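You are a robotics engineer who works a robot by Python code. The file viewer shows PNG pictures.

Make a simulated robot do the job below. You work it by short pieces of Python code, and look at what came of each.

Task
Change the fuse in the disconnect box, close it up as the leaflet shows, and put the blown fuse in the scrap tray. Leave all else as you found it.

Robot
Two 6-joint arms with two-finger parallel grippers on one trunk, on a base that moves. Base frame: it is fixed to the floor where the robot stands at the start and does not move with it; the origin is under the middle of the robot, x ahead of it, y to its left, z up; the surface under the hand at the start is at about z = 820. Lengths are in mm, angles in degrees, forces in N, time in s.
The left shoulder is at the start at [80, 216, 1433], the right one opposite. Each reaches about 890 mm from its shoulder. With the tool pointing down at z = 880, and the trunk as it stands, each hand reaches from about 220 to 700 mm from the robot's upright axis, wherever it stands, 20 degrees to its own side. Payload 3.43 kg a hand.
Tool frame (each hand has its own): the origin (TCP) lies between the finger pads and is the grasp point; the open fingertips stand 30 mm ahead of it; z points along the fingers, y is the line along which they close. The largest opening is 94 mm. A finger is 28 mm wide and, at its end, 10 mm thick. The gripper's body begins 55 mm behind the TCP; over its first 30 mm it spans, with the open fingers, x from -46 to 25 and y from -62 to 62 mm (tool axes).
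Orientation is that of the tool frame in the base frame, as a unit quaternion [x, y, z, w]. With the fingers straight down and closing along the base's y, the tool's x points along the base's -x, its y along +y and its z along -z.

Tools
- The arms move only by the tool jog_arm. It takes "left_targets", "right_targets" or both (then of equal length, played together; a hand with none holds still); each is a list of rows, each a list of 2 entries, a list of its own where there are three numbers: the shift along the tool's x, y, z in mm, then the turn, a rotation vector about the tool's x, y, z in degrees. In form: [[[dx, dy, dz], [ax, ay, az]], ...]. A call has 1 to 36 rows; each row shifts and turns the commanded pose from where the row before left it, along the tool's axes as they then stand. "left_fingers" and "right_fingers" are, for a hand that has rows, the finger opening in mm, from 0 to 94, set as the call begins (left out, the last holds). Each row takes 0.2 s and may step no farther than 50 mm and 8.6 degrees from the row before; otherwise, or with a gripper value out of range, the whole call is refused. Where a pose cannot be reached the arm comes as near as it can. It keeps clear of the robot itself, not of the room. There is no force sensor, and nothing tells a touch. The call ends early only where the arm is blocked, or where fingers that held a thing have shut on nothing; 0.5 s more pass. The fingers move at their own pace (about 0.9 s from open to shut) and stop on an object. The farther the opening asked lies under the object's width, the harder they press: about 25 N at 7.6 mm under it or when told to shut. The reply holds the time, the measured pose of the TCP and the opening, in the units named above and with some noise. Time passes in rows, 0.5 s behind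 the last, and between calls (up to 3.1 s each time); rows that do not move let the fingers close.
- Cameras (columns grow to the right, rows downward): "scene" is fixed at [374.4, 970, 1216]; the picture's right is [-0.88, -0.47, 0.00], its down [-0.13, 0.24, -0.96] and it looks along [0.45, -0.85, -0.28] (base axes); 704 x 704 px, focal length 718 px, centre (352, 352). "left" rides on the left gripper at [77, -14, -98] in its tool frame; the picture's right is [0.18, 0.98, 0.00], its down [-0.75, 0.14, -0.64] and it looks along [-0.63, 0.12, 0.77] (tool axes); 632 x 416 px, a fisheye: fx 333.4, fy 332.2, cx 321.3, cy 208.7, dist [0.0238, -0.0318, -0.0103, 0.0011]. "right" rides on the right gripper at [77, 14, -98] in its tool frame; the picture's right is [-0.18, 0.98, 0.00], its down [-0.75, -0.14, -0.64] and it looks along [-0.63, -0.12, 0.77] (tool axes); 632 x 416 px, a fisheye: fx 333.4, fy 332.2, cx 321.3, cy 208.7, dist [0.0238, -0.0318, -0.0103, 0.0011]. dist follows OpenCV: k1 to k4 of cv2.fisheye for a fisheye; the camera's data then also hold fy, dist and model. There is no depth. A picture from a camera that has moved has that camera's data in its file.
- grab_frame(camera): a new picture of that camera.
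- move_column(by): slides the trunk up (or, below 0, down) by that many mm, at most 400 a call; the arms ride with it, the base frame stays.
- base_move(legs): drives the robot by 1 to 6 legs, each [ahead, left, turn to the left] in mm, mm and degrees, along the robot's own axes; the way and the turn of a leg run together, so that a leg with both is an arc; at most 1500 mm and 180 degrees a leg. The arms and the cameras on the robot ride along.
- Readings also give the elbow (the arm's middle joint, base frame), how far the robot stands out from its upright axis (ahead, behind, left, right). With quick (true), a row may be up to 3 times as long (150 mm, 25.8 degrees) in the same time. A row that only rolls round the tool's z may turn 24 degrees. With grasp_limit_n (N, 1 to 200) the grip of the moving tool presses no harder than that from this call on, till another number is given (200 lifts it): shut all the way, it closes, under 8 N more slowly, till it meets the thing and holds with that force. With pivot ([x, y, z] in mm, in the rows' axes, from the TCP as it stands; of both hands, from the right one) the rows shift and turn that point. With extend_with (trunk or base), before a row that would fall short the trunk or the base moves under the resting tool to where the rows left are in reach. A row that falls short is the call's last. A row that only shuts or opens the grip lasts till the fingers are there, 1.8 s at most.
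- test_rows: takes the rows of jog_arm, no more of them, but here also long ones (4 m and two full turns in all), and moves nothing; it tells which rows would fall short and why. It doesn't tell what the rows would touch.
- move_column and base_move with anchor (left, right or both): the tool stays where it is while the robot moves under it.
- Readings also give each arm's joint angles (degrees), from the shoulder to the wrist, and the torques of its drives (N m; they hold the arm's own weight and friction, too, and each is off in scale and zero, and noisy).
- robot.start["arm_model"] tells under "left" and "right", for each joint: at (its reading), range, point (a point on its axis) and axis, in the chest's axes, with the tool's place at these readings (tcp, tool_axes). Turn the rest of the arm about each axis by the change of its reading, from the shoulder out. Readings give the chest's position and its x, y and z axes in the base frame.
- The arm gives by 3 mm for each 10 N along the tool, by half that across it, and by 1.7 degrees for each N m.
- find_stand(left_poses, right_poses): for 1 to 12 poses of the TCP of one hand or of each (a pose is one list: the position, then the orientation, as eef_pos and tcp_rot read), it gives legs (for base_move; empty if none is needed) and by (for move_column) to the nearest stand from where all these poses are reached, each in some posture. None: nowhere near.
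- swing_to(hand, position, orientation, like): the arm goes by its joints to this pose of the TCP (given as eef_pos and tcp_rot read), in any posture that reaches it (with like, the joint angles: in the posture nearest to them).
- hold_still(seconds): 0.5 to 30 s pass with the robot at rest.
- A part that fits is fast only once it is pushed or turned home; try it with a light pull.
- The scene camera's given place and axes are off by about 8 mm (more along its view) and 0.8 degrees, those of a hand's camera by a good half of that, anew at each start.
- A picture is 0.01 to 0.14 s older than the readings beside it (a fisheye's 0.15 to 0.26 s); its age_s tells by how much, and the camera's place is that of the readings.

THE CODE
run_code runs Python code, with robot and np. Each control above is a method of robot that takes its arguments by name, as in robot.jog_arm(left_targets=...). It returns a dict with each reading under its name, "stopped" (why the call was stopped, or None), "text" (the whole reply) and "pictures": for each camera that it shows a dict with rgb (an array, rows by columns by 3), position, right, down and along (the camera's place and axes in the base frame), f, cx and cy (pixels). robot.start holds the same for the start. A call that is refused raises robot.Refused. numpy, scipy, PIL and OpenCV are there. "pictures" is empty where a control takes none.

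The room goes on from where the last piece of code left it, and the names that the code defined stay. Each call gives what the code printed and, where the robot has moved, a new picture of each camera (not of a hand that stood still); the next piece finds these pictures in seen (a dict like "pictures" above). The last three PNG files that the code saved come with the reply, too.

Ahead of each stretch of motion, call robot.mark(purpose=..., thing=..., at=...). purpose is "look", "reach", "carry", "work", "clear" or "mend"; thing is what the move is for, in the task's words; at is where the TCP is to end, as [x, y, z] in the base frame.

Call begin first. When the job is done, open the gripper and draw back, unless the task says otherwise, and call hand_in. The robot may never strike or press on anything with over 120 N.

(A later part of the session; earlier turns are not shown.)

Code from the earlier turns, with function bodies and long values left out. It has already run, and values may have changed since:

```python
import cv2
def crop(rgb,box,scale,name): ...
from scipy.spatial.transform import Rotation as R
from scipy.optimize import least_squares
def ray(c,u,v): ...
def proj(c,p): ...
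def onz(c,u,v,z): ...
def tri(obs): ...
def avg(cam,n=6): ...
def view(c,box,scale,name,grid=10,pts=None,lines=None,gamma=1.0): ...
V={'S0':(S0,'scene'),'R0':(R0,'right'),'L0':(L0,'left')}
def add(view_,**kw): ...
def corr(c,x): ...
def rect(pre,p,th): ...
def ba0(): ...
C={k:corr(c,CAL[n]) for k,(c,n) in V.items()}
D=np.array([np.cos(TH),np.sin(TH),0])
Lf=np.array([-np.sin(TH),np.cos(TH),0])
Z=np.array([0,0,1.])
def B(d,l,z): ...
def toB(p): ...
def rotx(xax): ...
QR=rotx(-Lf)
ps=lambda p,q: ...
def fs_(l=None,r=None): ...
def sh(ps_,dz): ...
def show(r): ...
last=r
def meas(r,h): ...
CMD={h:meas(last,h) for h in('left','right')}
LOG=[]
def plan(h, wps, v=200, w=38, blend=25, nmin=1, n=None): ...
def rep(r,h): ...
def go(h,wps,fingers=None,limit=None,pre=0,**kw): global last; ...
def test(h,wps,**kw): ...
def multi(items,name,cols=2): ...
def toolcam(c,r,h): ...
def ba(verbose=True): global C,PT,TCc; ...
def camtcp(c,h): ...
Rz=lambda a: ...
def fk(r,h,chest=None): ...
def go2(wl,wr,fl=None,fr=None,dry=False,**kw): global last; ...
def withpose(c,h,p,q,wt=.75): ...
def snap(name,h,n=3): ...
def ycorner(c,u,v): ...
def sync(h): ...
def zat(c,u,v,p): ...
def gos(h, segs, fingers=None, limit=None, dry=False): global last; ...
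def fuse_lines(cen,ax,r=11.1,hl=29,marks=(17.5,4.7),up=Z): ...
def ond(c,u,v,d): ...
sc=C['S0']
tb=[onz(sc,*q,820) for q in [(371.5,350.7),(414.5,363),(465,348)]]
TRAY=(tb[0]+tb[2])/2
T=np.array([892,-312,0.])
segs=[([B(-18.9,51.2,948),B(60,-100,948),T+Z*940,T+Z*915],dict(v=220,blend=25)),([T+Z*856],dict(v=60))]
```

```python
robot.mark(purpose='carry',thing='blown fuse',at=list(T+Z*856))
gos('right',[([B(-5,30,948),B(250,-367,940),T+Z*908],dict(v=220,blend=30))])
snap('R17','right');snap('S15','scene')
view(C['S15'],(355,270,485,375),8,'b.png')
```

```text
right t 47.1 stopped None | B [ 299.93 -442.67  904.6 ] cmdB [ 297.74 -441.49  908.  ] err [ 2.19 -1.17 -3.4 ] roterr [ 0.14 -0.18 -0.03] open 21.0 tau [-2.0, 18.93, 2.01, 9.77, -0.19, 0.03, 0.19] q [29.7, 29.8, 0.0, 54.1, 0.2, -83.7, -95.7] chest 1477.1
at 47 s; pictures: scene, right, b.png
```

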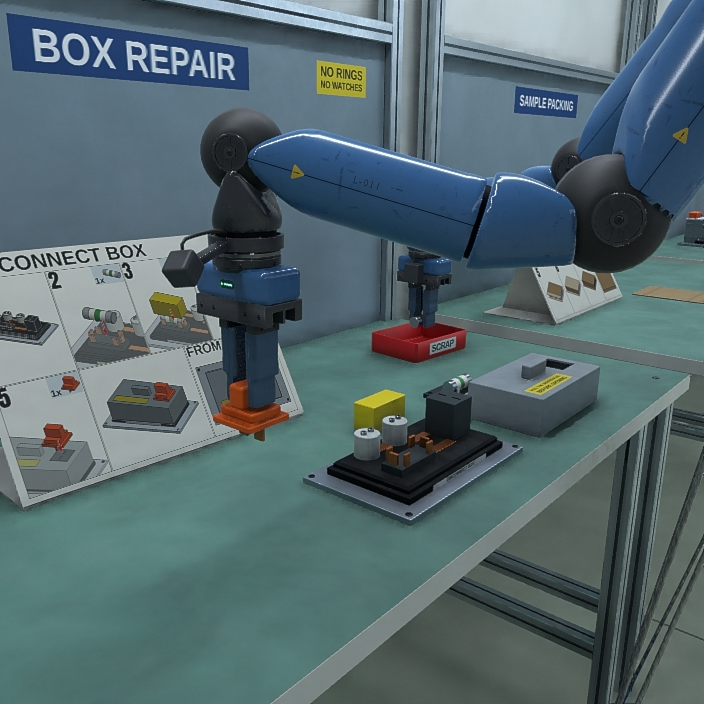

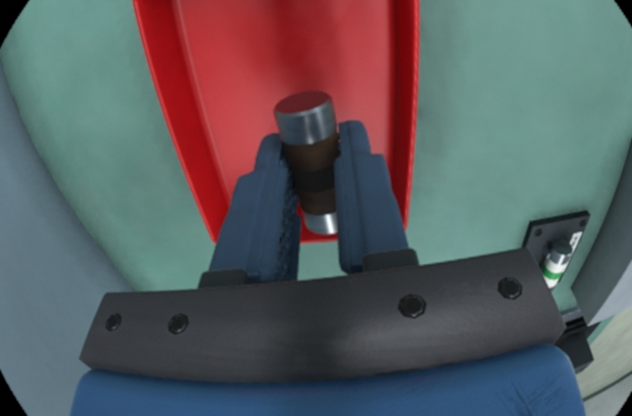

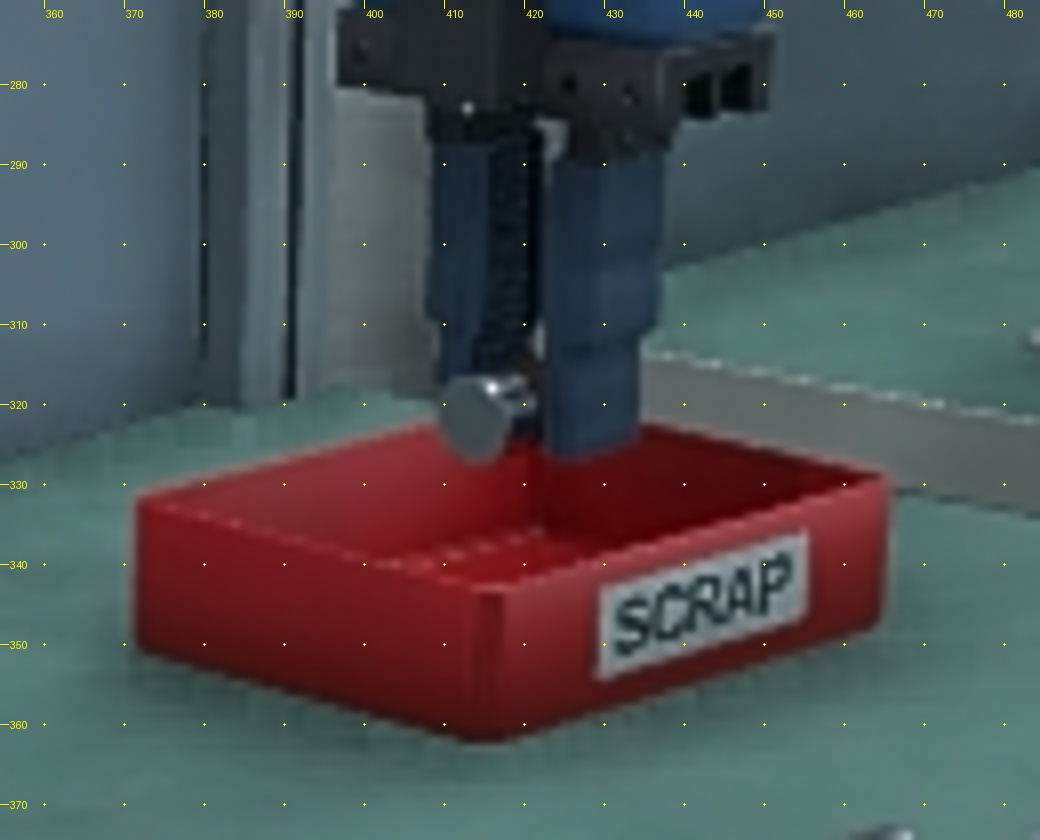

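```python
i0=[i for i,l in enumerate(LOG) if abs(l[2]['clock']-30.2)<.05][0]
FIT={'right':list(range(i0,len(LOG)))};SKIP=set()
def refit(h='right',i0=i0):
    idx=[i for i in range(i0,len(LOG)) if LOG[i][0]==h and i not in SKIP]
    ap=lambda x,c:(R.from_rotvec(np.radians(x[3:])).apply(c[0]-B(0,0,900))+B(0,0,900)+x[:3],R.from_rotvec(np.radians(x[3:]))*c[1])
    def f(x):
        o=[]
        for i in idx:
            p,q=ap(x,LOG[i][1][h]);pm,qm=meas(LOG[i][2],h);o+=[(pm-p)/.7,np.degrees((qm*q.inv()).as_rotvec())/.2]
        return np.concatenate(o)
    so=least_squares(f,np.zeros(6));print('refit',so.x,'rms',(so.fun.reshape(-1,6)*[.7,.7,.7,.2,.2,.2]).std(0))
    for i in range(i0,len(LOG)):LOG[i][1][h]=ap(so.x,LOG[i][1][h])
    CMD[h]=ap(so.x,CMD[h])
refit();print(toB(CMD['right'][0]),np.degrees((CMD['right'][1]*QR.inv()).as_rotvec()))
print('rim',[toB(onz(C['R17'],*q,858)) for q in[(133,5),(214,240),(419,5),(407,228),(320,242)]])
gos('right',[([B(299,-442,855.5)],dict(v=70))])
robot.mark(purpose='clear',thing='blown fuse',at=list(B(299,-442,910)))
go('right',None,fingers=36)
snap('R18','right')
```

```text
refit [ 0.02 -0.08 -0.16  0.27 -0.17  0.09] rms [0.73 1.06 0.64 0.05 0.05 0.06]
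[ 298.41 -441.16  906.09] [ 0.27 -0.17 -0.16]
rim [array([ 365.42, -527.16,  858.  ]), array([ 377.11, -384.53,  858.  ]), array([ 247.26, -497.03,  858.  ]), array([ 259.01, -373.77,  858.  ]), array([ 311.93, -371.83,  858.  ])]
right t 48.7 stopped None | B [ 298.86 -441.97  856.4 ] cmdB [ 299.  -442.   855.5] err [-0.14  0.03  0.9 ] roterr [-0.04  0.06 -0.11] open 21.0 tau [-1.59, 20.54, 1.52, 8.61, -0.1, 0.18, 0.18] q [29.8, 34.9, 0.0, 35.7, 0.2, -70.4, -95.8] chest 1477.1
right t 49.2 stopped None | B [ 299.35 -441.87  856.4 ] cmdB [ 299.  -442.   855.5] err [0.35 0.13 0.9 ] roterr [-0.13 -0.01 -0.11] open 35.8 tau [-1.75, 19.21, 2.21, 8.23, -0.07, 0.07, 0.16] q [29.8, 34.9, 0.0, 35.8, 0.2, -70.6, -95.8] chest 1477.2
at 49 s; pictures: scene, right
```

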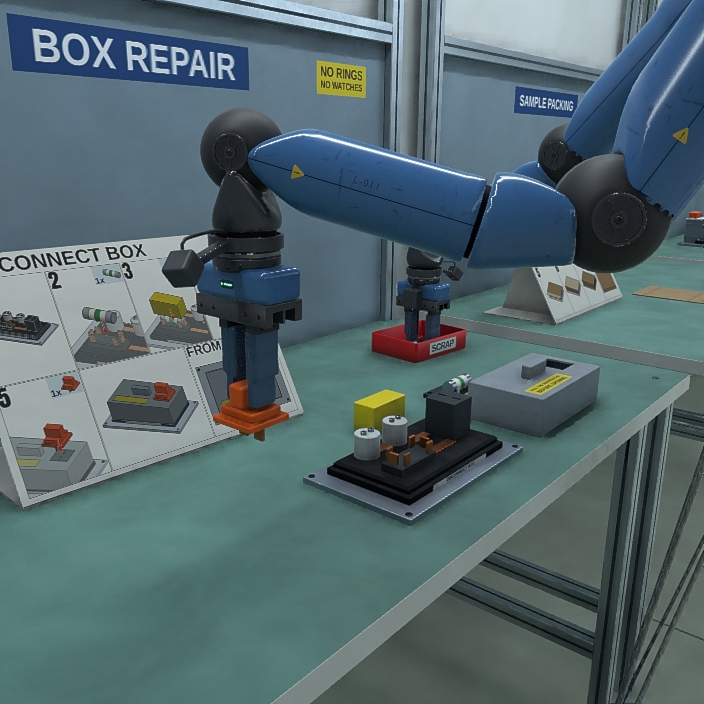

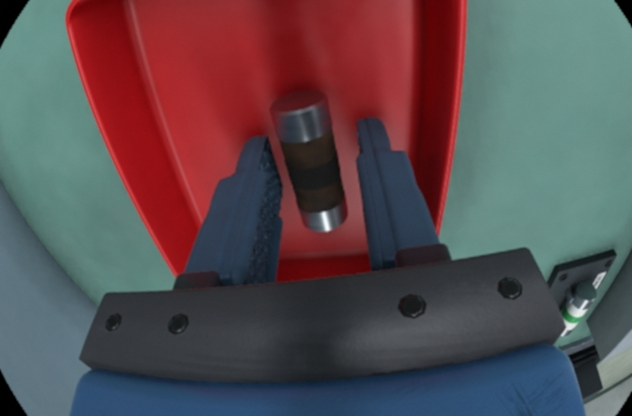

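```python
robot.mark(purpose='reach',thing='new fuse',at=list(B(109.5,-270,861)))
gos('right',[([B(299,-442,915),B(125,-284,915),B(109.5,-270,893)],dict(v=180,blend=20))])
snap('R19','right',5)
fl2=fuse_lines(B(109.43,-269.73,840),Lf)
view(C['R19'],(240,35,400,205),7,'b.png',gamma=.8,lines=fl2)
```

```text
right t 52.1 stopped None | B [ 110.03 -270.42  892.9 ] cmdB [ 109.5 -270.   893. ] err [ 0.53 -0.42 -0.1 ] roterr [-0.13 -0.01 -0.11] open 35.8 tau [-1.38, 10.41, 1.71, 9.09, 0.04, 0.0, 0.2] q [4.5, -0.7, 0.0, 94.3, 0.1, -93.5, -70.4] chest 1477.2
at 52 s; pictures: scene, right, b.png
```

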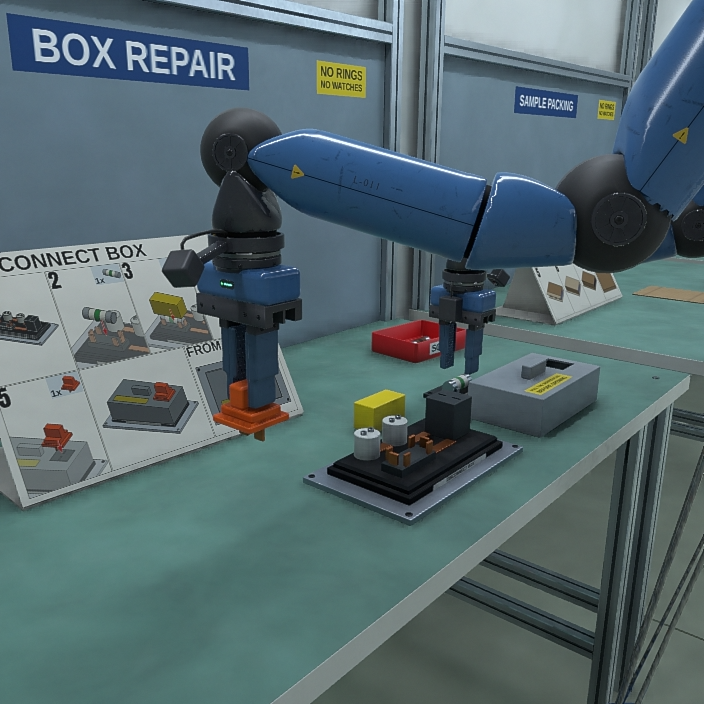

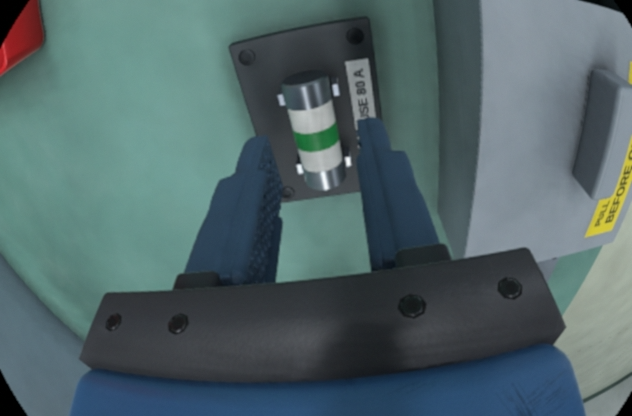

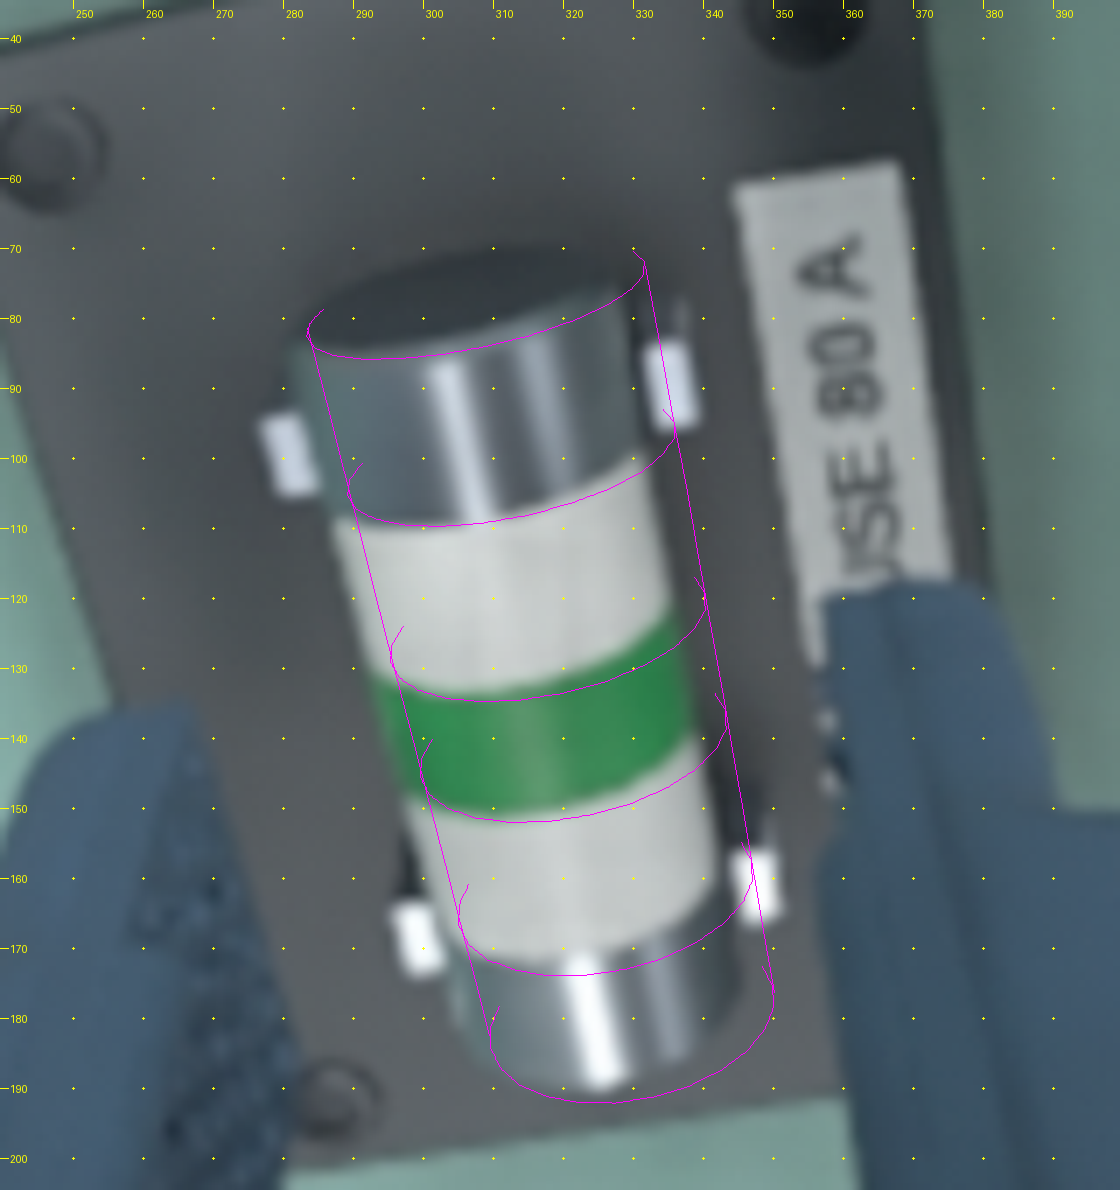

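```python
from scipy.ndimage import map_coordinates,gaussian_filter
def edgefit(c,cam,model,x0,prior,search=(5,3,2),mask=None):
    # model(x)-> (points Nx3, tangents Nx3) in cam's frame
    im=np.stack([gaussian_filter(np.sqrt(c['rgb'][...,k].astype(float)),.6) for k in range(3)])
    x=np.array(x0,float)
    for sr in search:
        P,Tn=model(x);uv=proj(cam,P);t=proj(cam,P+.1*Tn)-uv;t/=np.linalg.norm(t,axis=1)[:,None];n=np.c_[-t[:,1],t[:,0]]
        ss=np.arange(-sr,sr+.01,.1);Q=uv[:,None]+ss[None,:,None]*n[:,None]
        sm=lambda Q:np.stack([map_coordinates(im[k],[Q[...,1],Q[...,0]],order=3,mode='nearest') for k in range(3)])
        g=np.linalg.norm(sm(Q+.5*n[:,None])-sm(Q-.5*n[:,None]),axis=0);j=g.argmax(1);gm=g.max(1)
        ok=(j>0)&(j<len(ss)-1)&(gm>.15)&(uv[:,1]>3)
        if mask is not None: ok&=mask(uv)
        tgt=uv+ss[j][:,None]*n
        f=lambda y:np.r_[((proj(cam,model(y)[0])-tgt)*n).sum(1)[ok]/.4,(y-x0)/prior]
        so=least_squares(f,x,loss='soft_l1');x=so.x
    return x,ok.sum(),np.median(np.abs(so.fun[:ok.sum()]))*.4
def fusemodel(cam,sil=True,arc=60):
    def m(x):
        cen=x[:3];ax=np.array([1,np.radians(x[3]),np.radians(x[4])]);ax/=np.linalg.norm(ax);up=np.array([0,0,-1.]);up-=ax*(up@ax);side=np.cross(ax,up);P=[];Tn=[]
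        r=11;mk=x[5];bd=x[6]
        for t in(29,mk,bd,-bd,-mk,-29):
            for a in np.radians(np.linspace(-arc,arc,9)):
                P.append(cen+t*ax+(r if abs(t)>10 else x[7])*(np.cos(a)*up+np.sin(a)*side));Tn.append(-np.sin(a)*up+np.cos(a)*side)
        w=cam['position']-cen;w-=ax*(w@ax);dd=np.linalg.norm(w);w/=dd;e=np.cross(ax,w)
        for t in([26,24,22,20,14,11,8,2,-2,-8,-11,-14,-21,-24,-26] if sil else [27,25,23,21,19]):
            rr=r if abs(t)>17 else x[7]
            for sg in(1,-1):P.append(cen+t*ax+rr*(rr/dd*w+sg*np.sqrt(1-(rr/dd)**2)*e));Tn.append(ax)
        return np.array(P),np.array(Tn)
    return m
cam=TCc['right']
for k,x0,sil in(('R13',[-1.8,0.3,56.7],1),('R14',[1.5,0,21],1),('R15',[0.2,0,20.7],0),('R16',[0.2,0,20.7],0),('R19',[0,-1.3,53],1)):
    print(k,edgefit(C[k],cam,fusemodel(cam,sil,60 if sil else 35),np.r_[x0,0,0,16.9,4.7,10.7],np.array([5,5,5,3,.3,.1,.2,.2])))
```

```text
R13 (array([-1.01,  1.1 , 54.63, -0.01, -0.49, 16.65,  4.97, 10.82]), np.int64(75), np.float64(0.2598246815571385))
R14 (array([ 4.39,  0.66, 17.51,  0.71, -3.69, 16.74,  4.93, 10.48]), np.int64(77), np.float64(0.4254869485392019))
R15 (array([ 2.28,  0.71, 17.63, -0.8 , -1.25, 16.57,  4.99, 10.73]), np.int64(52), np.float64(0.2807012602577915))
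R16 (array([ 1.98,  0.26, 18.28, -0.14, -1.44, 16.66,  4.99, 10.89]), np.int64(61), np.float64(0.28232888710867743))
R19 (array([ 0.33, -1.15, 52.74,  0.18, -0.93, 16.95,  4.74, 10.8 ]), np.int64(80), np.float64(0.2976342372117637))
at 52 s; pictures: none, as the robot has not moved
```

```python
g_=robot.grab_frame(camera='right');print(g_['pictures']['right']['age_s'],g_['pictures']['right']['position'],V['R19'][0]['position'],seen['right']['position'] if 'right' in seen else None)
snap('R20','right',5)
PR=np.array([5,5,5,3,.3,.1,.2,.2])
for k in('R19','R20'):print(k,edgefit(C[k],cam,fusemodel(cam),np.r_[0,-1.3,53,0,0,16.9,4.7,10.7],PR))
print([ (l[2]['clock']) for l in LOG])
```

```text
0.2 [ 713.4 -179.2  990.6] [ 713.37 -178.64  990.62] [ 713.4 -179.2  990.6]
R19 (array([ 0.33, -1.15, 52.74,  0.18, -0.93, 16.95,  4.74, 10.8 ]), np.int64(80), np.float64(0.2976342372117637))
R20 (array([ 0.33, -1.15, 52.74,  0.16, -0.93, 16.95,  4.75, 10.8 ]), np.int64(80), np.float64(0.2816034873344417))
[10.4, 11.7, 12.8, 14.7, 17.7, 18.8, 19.6, 21.8, 24.8, 25.8, 28.8, 30.2, 31.3, 33.4, 36.1, 37.1, 39.5, 40.8, 41.8, 43.4, 47.1, 48.7, 49.2, 52.1]
at 52 s; pictures: none, as the robot has not moved
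```

```python
def settle(h='right'):
    global last
    r=robot.hold_still(seconds=.5);last=r;LOG.append((h,dict(CMD),{k:v for k,v in r.items() if k!='pictures'}));rep(r,h)
settle();snap('R20','right',5)
x,_,_=edgefit(C['R20'],cam,fusemodel(cam),np.r_[0,-1.3,53,0,0,16.9,4.7,10.7],PR);print(x)
p,q=meas(last,'right');print(toB(p+q.apply(x[:3])))
```

```text
right t 52.6 stopped None | B [ 110.24 -270.48  893.2 ] cmdB [ 109.5 -270.   893. ] err [ 0.74 -0.48  0.2 ] roterr [-0.13 -0.01 -0.11] open 35.8 tau [-1.98, 10.63, 1.9, 8.73, -0.02, 0.09, 0.18] q [4.5, -0.7, 0.0, 94.3, 0.1, -93.5, -70.4] chest 1477.1
[-0.15 -0.72 53.99  0.02 -0.6  16.96  4.76 10.81]
[ 111.11 -270.17  839.22]
at 53 s; pictures: scene
```

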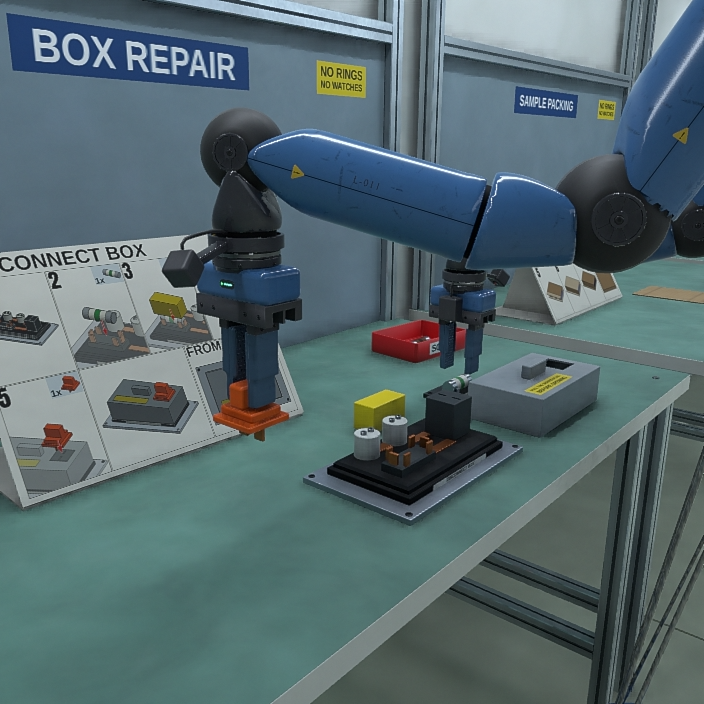

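```python
refit()
robot.mark(purpose='reach',thing='new fuse',at=list(B(111,-270.2,860.3)))
gos('right',[([B(110.8,-270.1,860)],dict(v=55)),([B(110.8,-270.1,860.001)],dict(v=55))])
snap('R21','right',5)
print(edgefit(C['R21'],cam,fusemodel(cam),np.r_[1,0,20,0,0,16.9,4.7,10.7],PR))
multi([(C['R15'],(240,60,390,250),4.5,dict(gamma=.7)),(C['R21'],(240,60,390,250),4.5,dict(gamma=.7))],'a.png')
```

```text
refit [ 0.1  -0.07  0.03 -0.04 -0.   -0.  ] rms [0.65 0.92 0.65 0.05 0.05 0.05]
right t 53.9 stopped None | B [ 111.46 -270.43  861.  ] cmdB [ 110.8 -270.1  860. ] err [ 0.66 -0.33  1.  ] roterr [-0.09 -0.   -0.11] open 35.8 tau [-1.82, 10.44, 1.34, 9.15, -0.13, 0.16, 0.21] q [4.5, 0.1, 0.0, 87.5, 0.1, -87.5, -70.4] chest 1477.1
(array([ 0.69,  1.06, 21.55, -0.14, -0.08, 16.73,  4.73, 10.73]), np.int64(79), np.float64(0.34733409048395314))
at 54 s; pictures: scene, right, a.png
```

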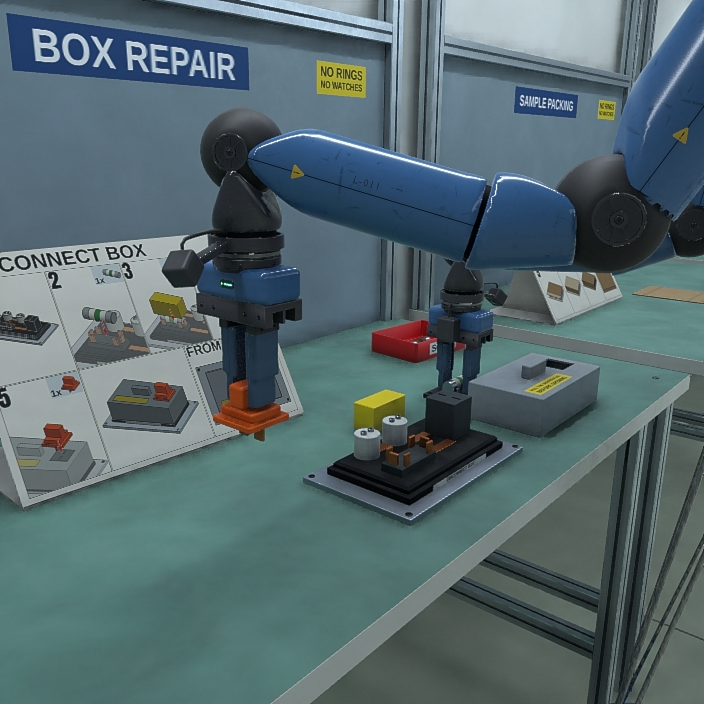

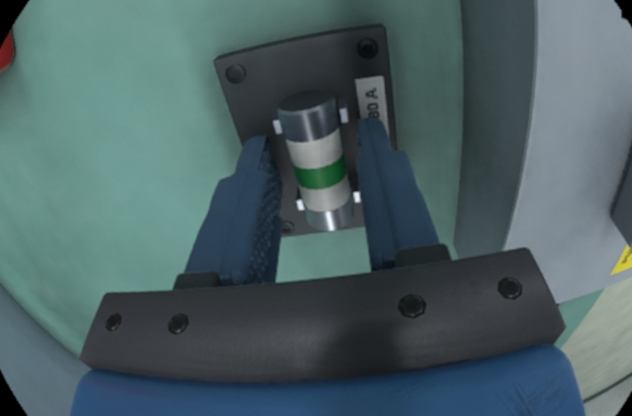

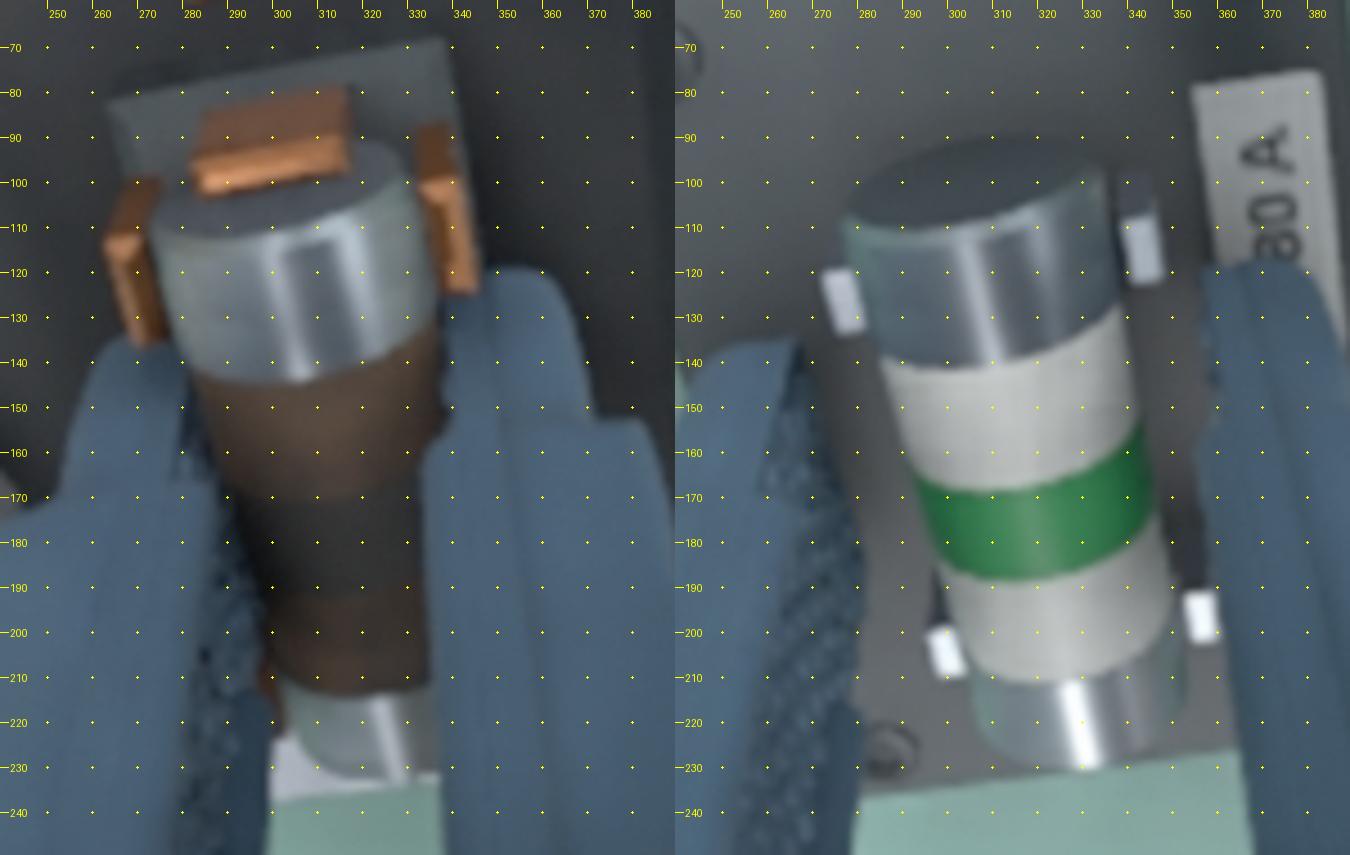

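```python
go('right',None,fingers=0)
snap('R22','right',4)
assert 19<last['right_opening']<23
Z0=lambda p:([p+Z*1e-3],{})
robot.mark(purpose='carry',thing='new fuse',at=list(B(-18.6,50.8,890)))
hp=B(-18.8,51,910)
gos('right',[([B(110.8,-270.1,880)],dict(v=55)),([B(110.8,-270.1,935),B(60,-130,948),B(-15,42,948),B(-18.8,51,930),hp],dict(v=190,blend=25)),Z0(hp)])
snap('R23','right',5);snap('S16','scene',5)
for k in('R16','R22','R23'):print(k,edgefit(C[k],cam,fusemodel(cam,0,35),np.r_[.7,0.2,20.5,0,0,16.9,4.7,10.7],PR))
multi([(C['R16'],(240,40,390,250),4.5,dict(gamma=.7)),(C['R23'],(240,40,390,250),4.5,dict(gamma=.7))],'a.png')
multi([(C['S14'],(370,400,445,490),9,dict(gamma=.7)),(C['S16'],(370,400,445,490),9,dict(gamma=.7))],'b.png')
```

```text
right t 54.7 stopped None | B [ 110.5  -270.73  860.5 ] cmdB [ 110.8 -270.1  860. ] err [-0.3  -0.63  0.5 ] roterr [-0.09 -0.   -0.11] open 20.7 tau [-1.61, 10.95, 1.9, 8.93, -0.12, 0.31, 0.11] q [4.5, 0.1, 0.0, 87.7, 0.1, -87.6, -70.5] chest 1477.2
right t 58.2 stopped None | B [-17.47  51.4  910.8 ] cmdB [-18.8  51.  910. ] err [1.33 0.4  0.8 ] roterr [ 0.    0.07 -0.27] open 20.7 tau [-1.34, 16.4, 1.7, 9.12, -0.08, -0.01, 0.12] q [-41.3, 21.1, 0.0, 68.9, 0.0, -89.8, -24.6] chest 1477.2
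R16 (array([ 1.86,  0.17, 18.38, -0.  , -1.19, 16.62,  5.  , 10.92]), np.int64(57), np.float64(0.27122332669645843))
R22 (array([ 0.44,  0.24, 21.07, -0.1 , -0.17, 16.67,  4.76, 10.95]), np.int64(59), np.float64(0.1914195850750109))
R23 (array([ 0.9 ,  0.27, 20.89, -0.13, -1.65, 16.84,  4.77, 11.16]), np.int64(59), np.float64(0.20451669294841587))
at 58 s; pictures: scene, right, a.png, b.png
```

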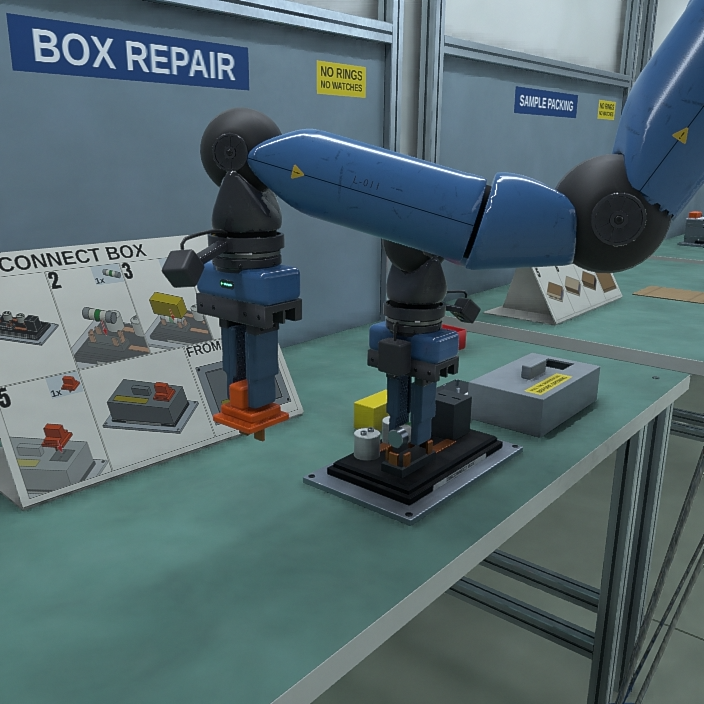

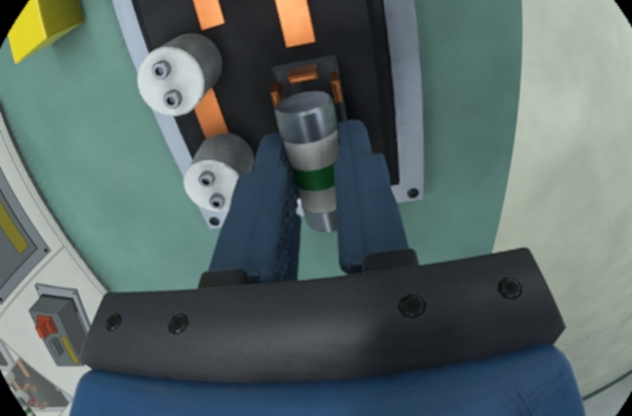

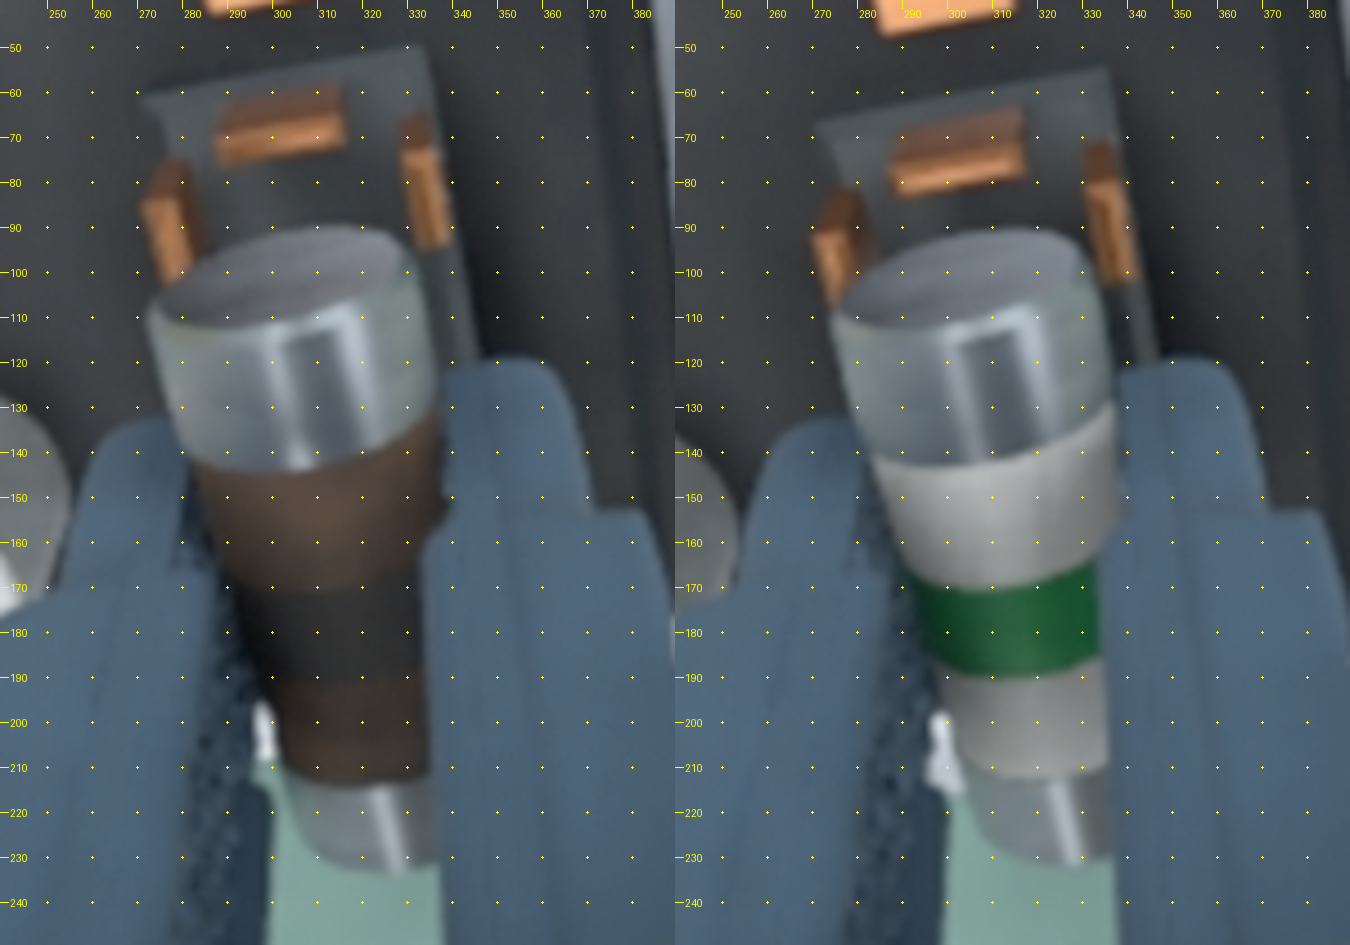

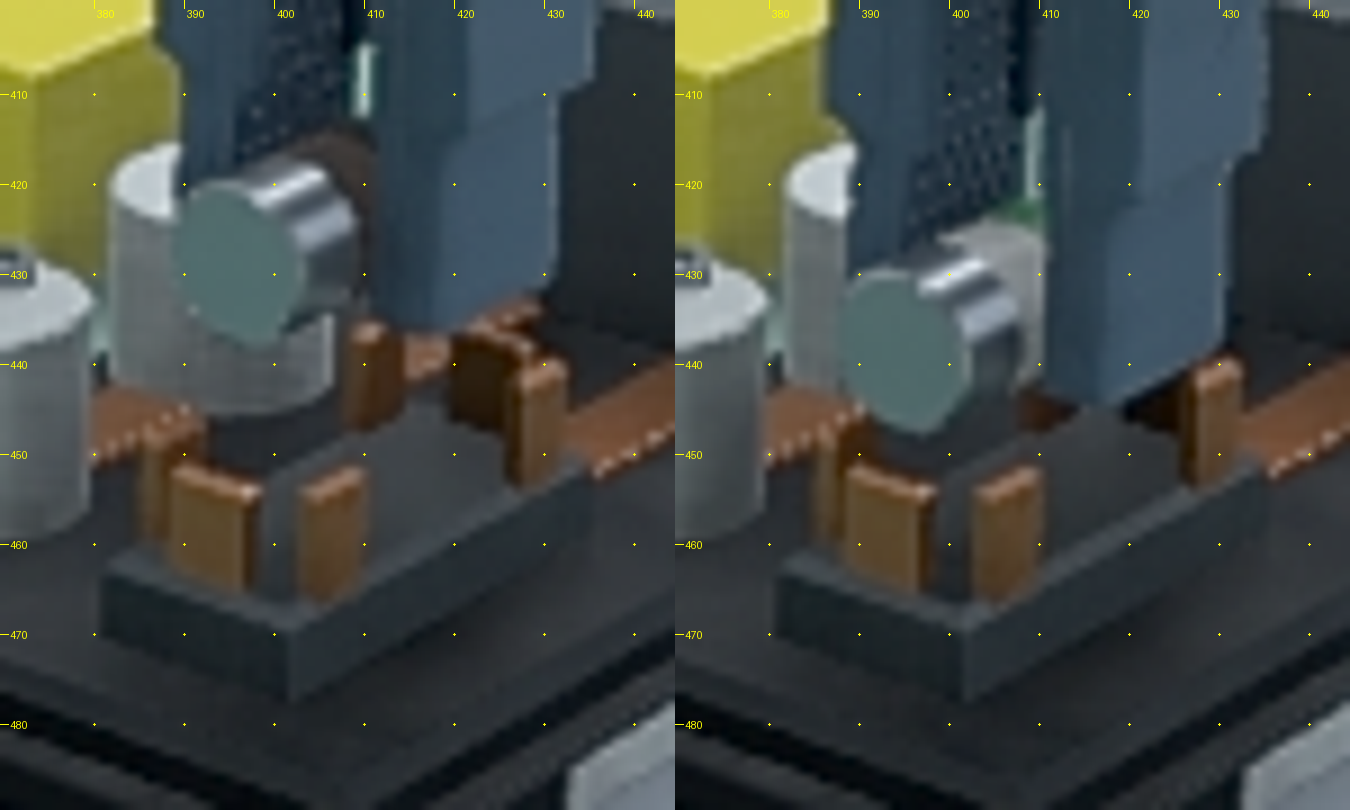

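```python
def patch(c,cen,half,step=.25):
    g=np.arange(-half,half+1e-6,step);X,Y=np.meshgrid(g,g);P=cen+X.reshape(-1,1)*D+Y.reshape(-1,1)*Lf
    uv=proj(c,P).reshape(len(g),len(g),2).astype(np.float32)
    return cv2.remap(np.sqrt(c['rgb'].astype(np.float32)),uv[...,0],uv[...,1],cv2.INTER_CUBIC,borderMode=cv2.BORDER_REPLICATE)
def shifts(ref,cur,feats,half=5,sr=4):
    out=[]
    for u,v,z in feats:
        p=onz(C[ref],u,v,z);m=cv2.matchTemplate(patch(C[cur],p,half+sr),patch(C[ref],p,half),cv2.TM_CCOEFF_NORMED)
        j,i=np.unravel_index(m.argmax(),m.shape);sh_=np.array([i,j])*.25-sr
        out.append((p,sh_,m.max()));print('  ',(u,v),toB(p),sh_,round(float(m.max()),2))
    return out
def tcpof(k): return camtcp(V[k][0],V[k][1])
def relpose(ref,cur,feats,**kw):
    o=[x for x in shifts(ref,cur,feats,**kw) if x[2]>.8]
    uv=[proj(C[cur],p+s_[0]*D+s_[1]*Lf)[0] for p,s_,_ in o];p0,q0=tcpof(cur)
    def f(x):
        Ri=R.from_rotvec(np.radians(x[3:])).inv()
        return np.r_[np.concatenate([(proj(C[cur],Ri.apply(p-p0-x[:3])+p0)[0]-w)/.4 for (p,_,_),w in zip(o,uv)]),x[:3]/1.,x[3:]/.12]
    x=least_squares(f,np.zeros(6),loss='soft_l1').x
    print('ref tcp',toB(tcpof(ref)[0]),'cur (vision)',toB(p0+x[:3]),'diff',toB(p0+x[:3])-toB(tcpof(ref)[0]),'rot diff',np.degrees((R.from_rotvec(np.radians(x[3:]))*q0*tcpof(ref)[1].inv()).as_rotvec()))
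    return p0+x[:3]-tcpof(ref)[0]
F15=[(281,59,847),(315,52.5,847),(190,38,847),(213,33,847),(139,88,878),(153,121,878),(338.5,67.5,855.5),(116,92,874)]
for k in('R23','R16','R14'):relpose('R15',k,F15)
```

```text
(281, 59) [-10.67   9.14 847.  ] [0.5 1. ] 1.0
   (315, 52.5) [-24.78   9.22 847.  ] [0.25 1.  ] 1.0
   (190, 38) [ 24.21 -10.01 847.  ] [0.5  0.75] 1.0
   (213, 33) [ 13.85  -9.   847.  ] [0.25 0.75] 1.0
   (139, 88) [ 36.24  -1.96 878.  ] [0.5  0.75] 0.96
   (153, 121) [ 36.32  11.98 878.  ] [0.5  0.75] 0.98
   (338.5, 67.5) [-33.08  14.87 855.5 ] [0.25 1.  ] 0.98
   (116, 92) [ 49.77  -3.12 874.  ] [0.75 1.25] 0.93
ref tcp [-17.89  50.37 888.82] cur (vision) [-17.99  50.56 910.52] diff [-0.1   0.19 21.71] rot diff [ 0.04  0.13 -0.08]
   (281, 59) [-10.67   9.14 847.  ] [-0.75  0.75] 1.0
   (315, 52.5) [-24.78   9.22 847.  ] [-1.25  0.75] 1.0
   (190, 38) [ 24.21 -10.01 847.  ] [-0.5  0.5] 0.99
   (213, 33) [ 13.85  -9.   847.  ] [-0.75  0.5 ] 0.99
   (139, 88) [ 36.24  -1.96 878.  ] [-0.25  0.5 ] 0.95
   (153, 121) [ 36.32  11.98 878.  ] [-0.5   0.75] 0.97
   (338.5, 67.5) [-33.08  14.87 855.5 ] [-1.25  1.  ] 0.98
   (116, 92) [ 49.77  -3.12 874.  ] [0.25 1.75] 0.86
ref tcp [-17.89  50.37 888.82] cur (vision) [-18.56  51.09 919.02] diff [-0.67  0.72 30.21] rot diff [0.03 0.16 0.03]
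   (281, 59) [-10.67   9.14 847.  ] [-0.75 -0.5 ] 1.0
   (315, 52.5) [-24.78   9.22 847.  ] [-0.5 -0.5] 1.0
   (190, 38) [ 24.21 -10.01 847.  ] [-1.25 -0.25] 1.0
   (213, 33) [ 13.85  -9.   847.  ] [-1.   -0.25] 1.0
   (139, 88) [ 36.24  -1.96 878.  ] [-1.5  -0.25] 0.99
   (153, 121) [ 36.32  11.98 878.  ] [-1.75 -0.5 ] 0.98
   (338.5, 67.5) [-33.08  14.87 855.5 ] [-0.25 -0.5 ] 0.99
   (116, 92) [ 49.77  -3.12 874.  ] [-1.75 -0.25] 1.0
ref tcp [-17.89  50.37 888.82] cur (vision) [-17.69  50.73 890.91] diff [0.2  0.36 2.1 ] rot diff [-0.02  0.07 -0.03]
at 58 s; pictures: none, as the robot has not moved
```

```python
FP=lambda z:B(-18.75,50.0,z)
robot.mark(purpose='carry',thing='new fuse',at=list(FP(890)))
gos('right',[([FP(907),FP(899)],dict(v=22,blend=1)),Z0(FP(899))])
snap('R24','right',4);snap('S17','scene',4)
relpose('R15','R24',F15)
print(edgefit(C['R24'],cam,fusemodel(cam,0,35),np.r_[.7,0.2,20.5,0,0,16.9,4.7,10.7],PR))
multi([(C['R24'],(240,50,390,240),4.5,dict(gamma=.7)),(C['S17'],(370,400,445,490),9,dict(gamma=.7))],'a.png')
```

```text
right t 59.4 stopped None | B [-18.82  49.07 899.2 ] cmdB [-18.75  50.   899.  ] err [-0.07 -0.93  0.2 ] roterr [-0.09 -0.   -0.11] open 20.7 tau [-1.78, 17.31, 2.13, 8.28, -0.02, 0.2, 0.21] q [-41.2, 21.1, 0.0, 66.7, 0.0, -87.7, -24.7] chest 1477.1
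   (281, 59) [-10.67   9.14 847.  ] [-0.5  0. ] 1.0
   (315, 52.5) [-24.78   9.22 847.  ] [-0.5  0. ] 1.0
   (190, 38) [ 24.21 -10.01 847.  ] [-0.75  0.  ] 1.0
   (213, 33) [ 13.85  -9.   847.  ] [-0.75  0.  ] 1.0
   (139, 88) [ 36.24  -1.96 878.  ] [-1.  0.] 0.98
   (153, 121) [ 36.32  11.98 878.  ] [-1.  0.] 0.98
   (338.5, 67.5) [-33.08  14.87 855.5 ] [-0.5  0. ] 0.99
   (116, 92) [ 49.77  -3.12 874.  ] [-0.75  0.25] 0.98
ref tcp [-17.89  50.37 888.82] cur (vision) [-18.17  48.75 899.8 ] diff [-0.28 -1.62 10.99] rot diff [-0.04  0.12 -0.01]
(array([ 0.97,  0.35, 20.76,  0.01, -1.67, 16.83,  4.77, 11.13]), np.int64(59), np.float64(0.1930670183075892))
at 59 s; pictures: scene, right, a.png
```

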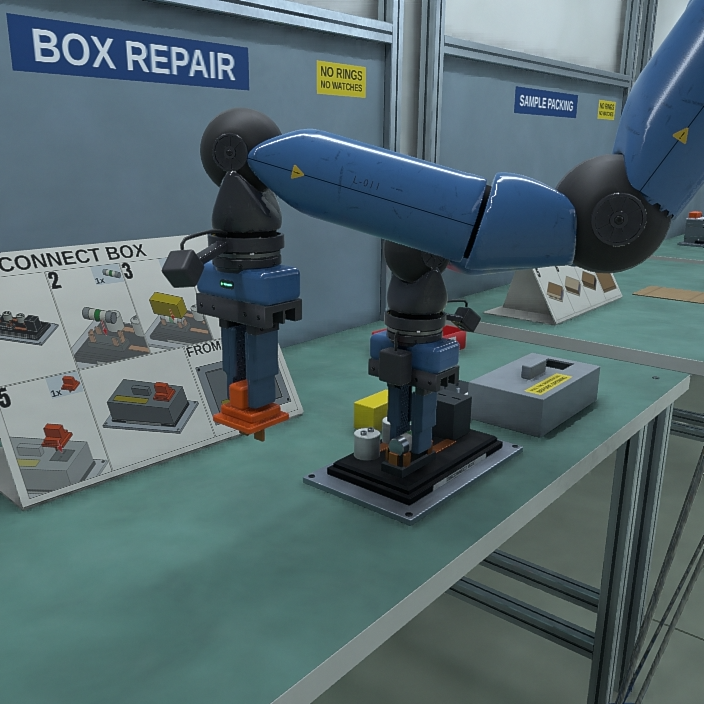

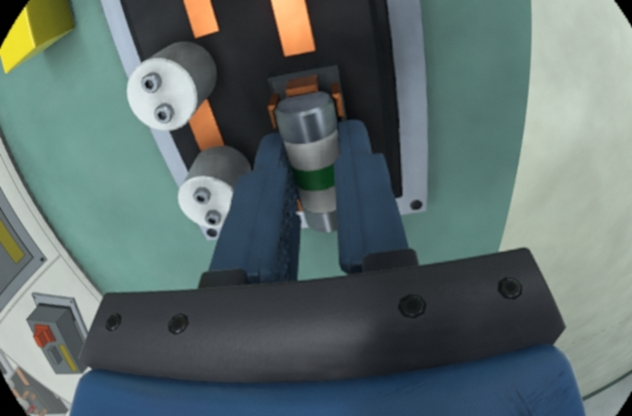

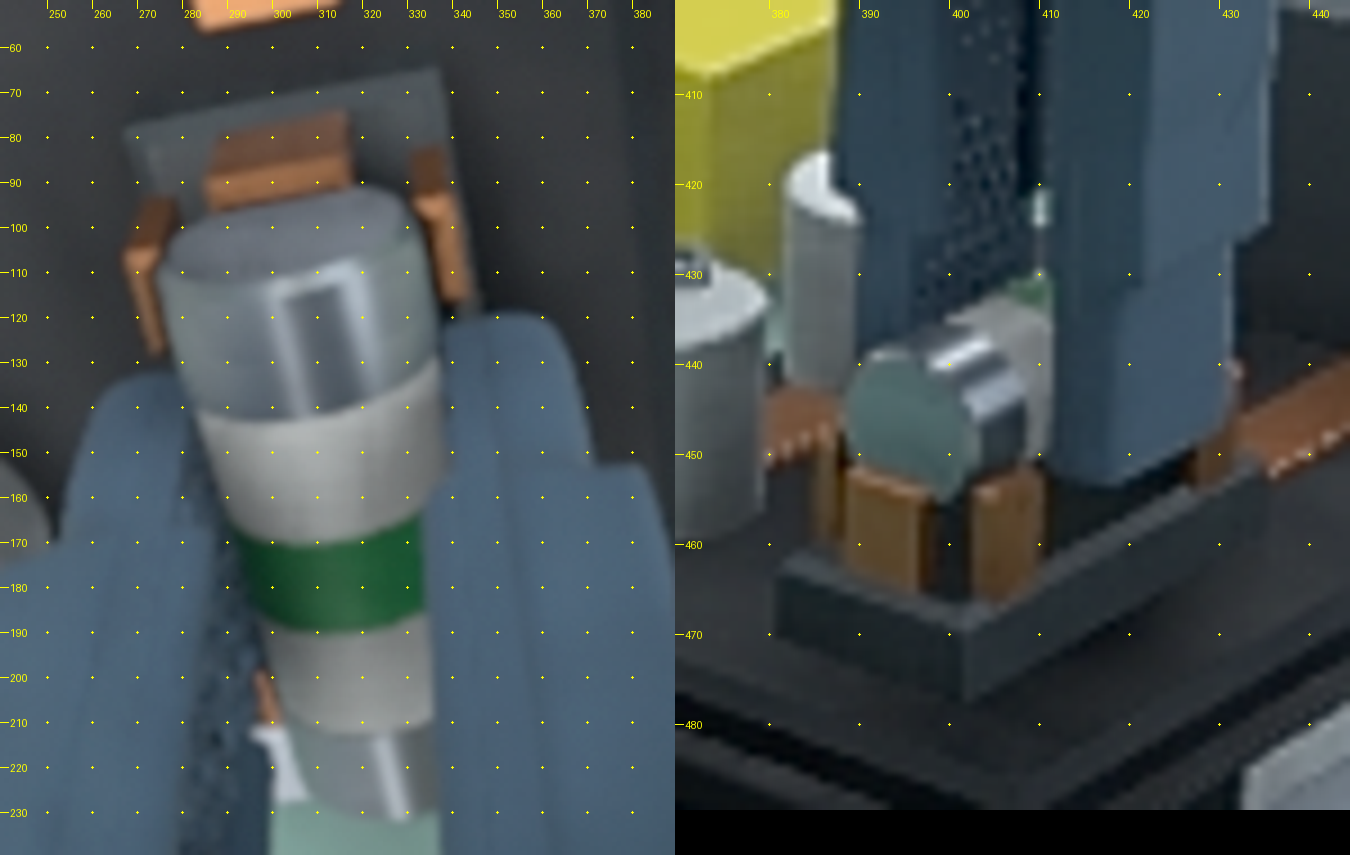

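```python
FP=lambda z:B(-18.65,50.3,z)
robot.mark(purpose='work',thing='new fuse',at=list(FP(890)))
gos('right',[([FP(883)],dict(v=22)),Z0(FP(883))]);SKIP.add(len(LOG)-1)
snap('R25','right',4);snap('S18','scene',4)
relpose('R15','R25',F15)
print(edgefit(C['R25'],cam,fusemodel(cam,0,35),np.r_[.7,0.2,20.5,0,0,16.9,4.7,10.7],PR))
multi([(C['R15'],(240,50,390,240),4.5,dict(gamma=.7)),(C['R25'],(240,50,390,240),4.5,dict(gamma=.7))],'a.png')
multi([(C['S13'],(370,400,445,490),9,dict(gamma=.7)),(C['S18'],(370,400,445,490),9,dict(gamma=.7))],'b.png')
```

```text
right t 60.6 stopped None | B [-19.42  49.97 890.2 ] cmdB [-18.65  50.3  883.  ] err [-0.77 -0.33  7.2 ] roterr [-0.09 -0.   -0.11] open 20.7 tau [-1.95, 11.44, 2.19, 5.17, 0.01, 1.35, 0.12] q [-41.2, 22.0, 0.0, 63.8, 0.0, -85.7, -24.7] chest 1477.4
   (281, 59) [-10.67   9.14 847.  ] [-1.25  0.5 ] 1.0
   (315, 52.5) [-24.78   9.22 847.  ] [-1.25  0.5 ] 1.0
   (190, 38) [ 24.21 -10.01 847.  ] [-1.5  0.5] 1.0
   (213, 33) [ 13.85  -9.   847.  ] [-1.5  0.5] 1.0
   (139, 88) [ 36.24  -1.96 878.  ] [-1.75  0.5 ] 0.99
   (153, 121) [ 36.32  11.98 878.  ] [-1.75  0.5 ] 0.99
   (338.5, 67.5) [-33.08  14.87 855.5 ] [-1.25  0.5 ] 0.99
   (116, 92) [ 49.77  -3.12 874.  ] [-1.75  0.5 ] 1.0
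ref tcp [-17.89  50.37 888.82] cur (vision) [-17.84  49.26 891.12] diff [ 0.05 -1.12  2.3 ] rot diff [-0.05  0.12  0.02]
(array([ 0.36,  0.64, 21.34, -1.28, -0.56, 16.76,  4.75, 11.1 ]), np.int64(56), np.float64(0.1960539700899664))
at 61 s; pictures: scene, right, a.png, b.png
```

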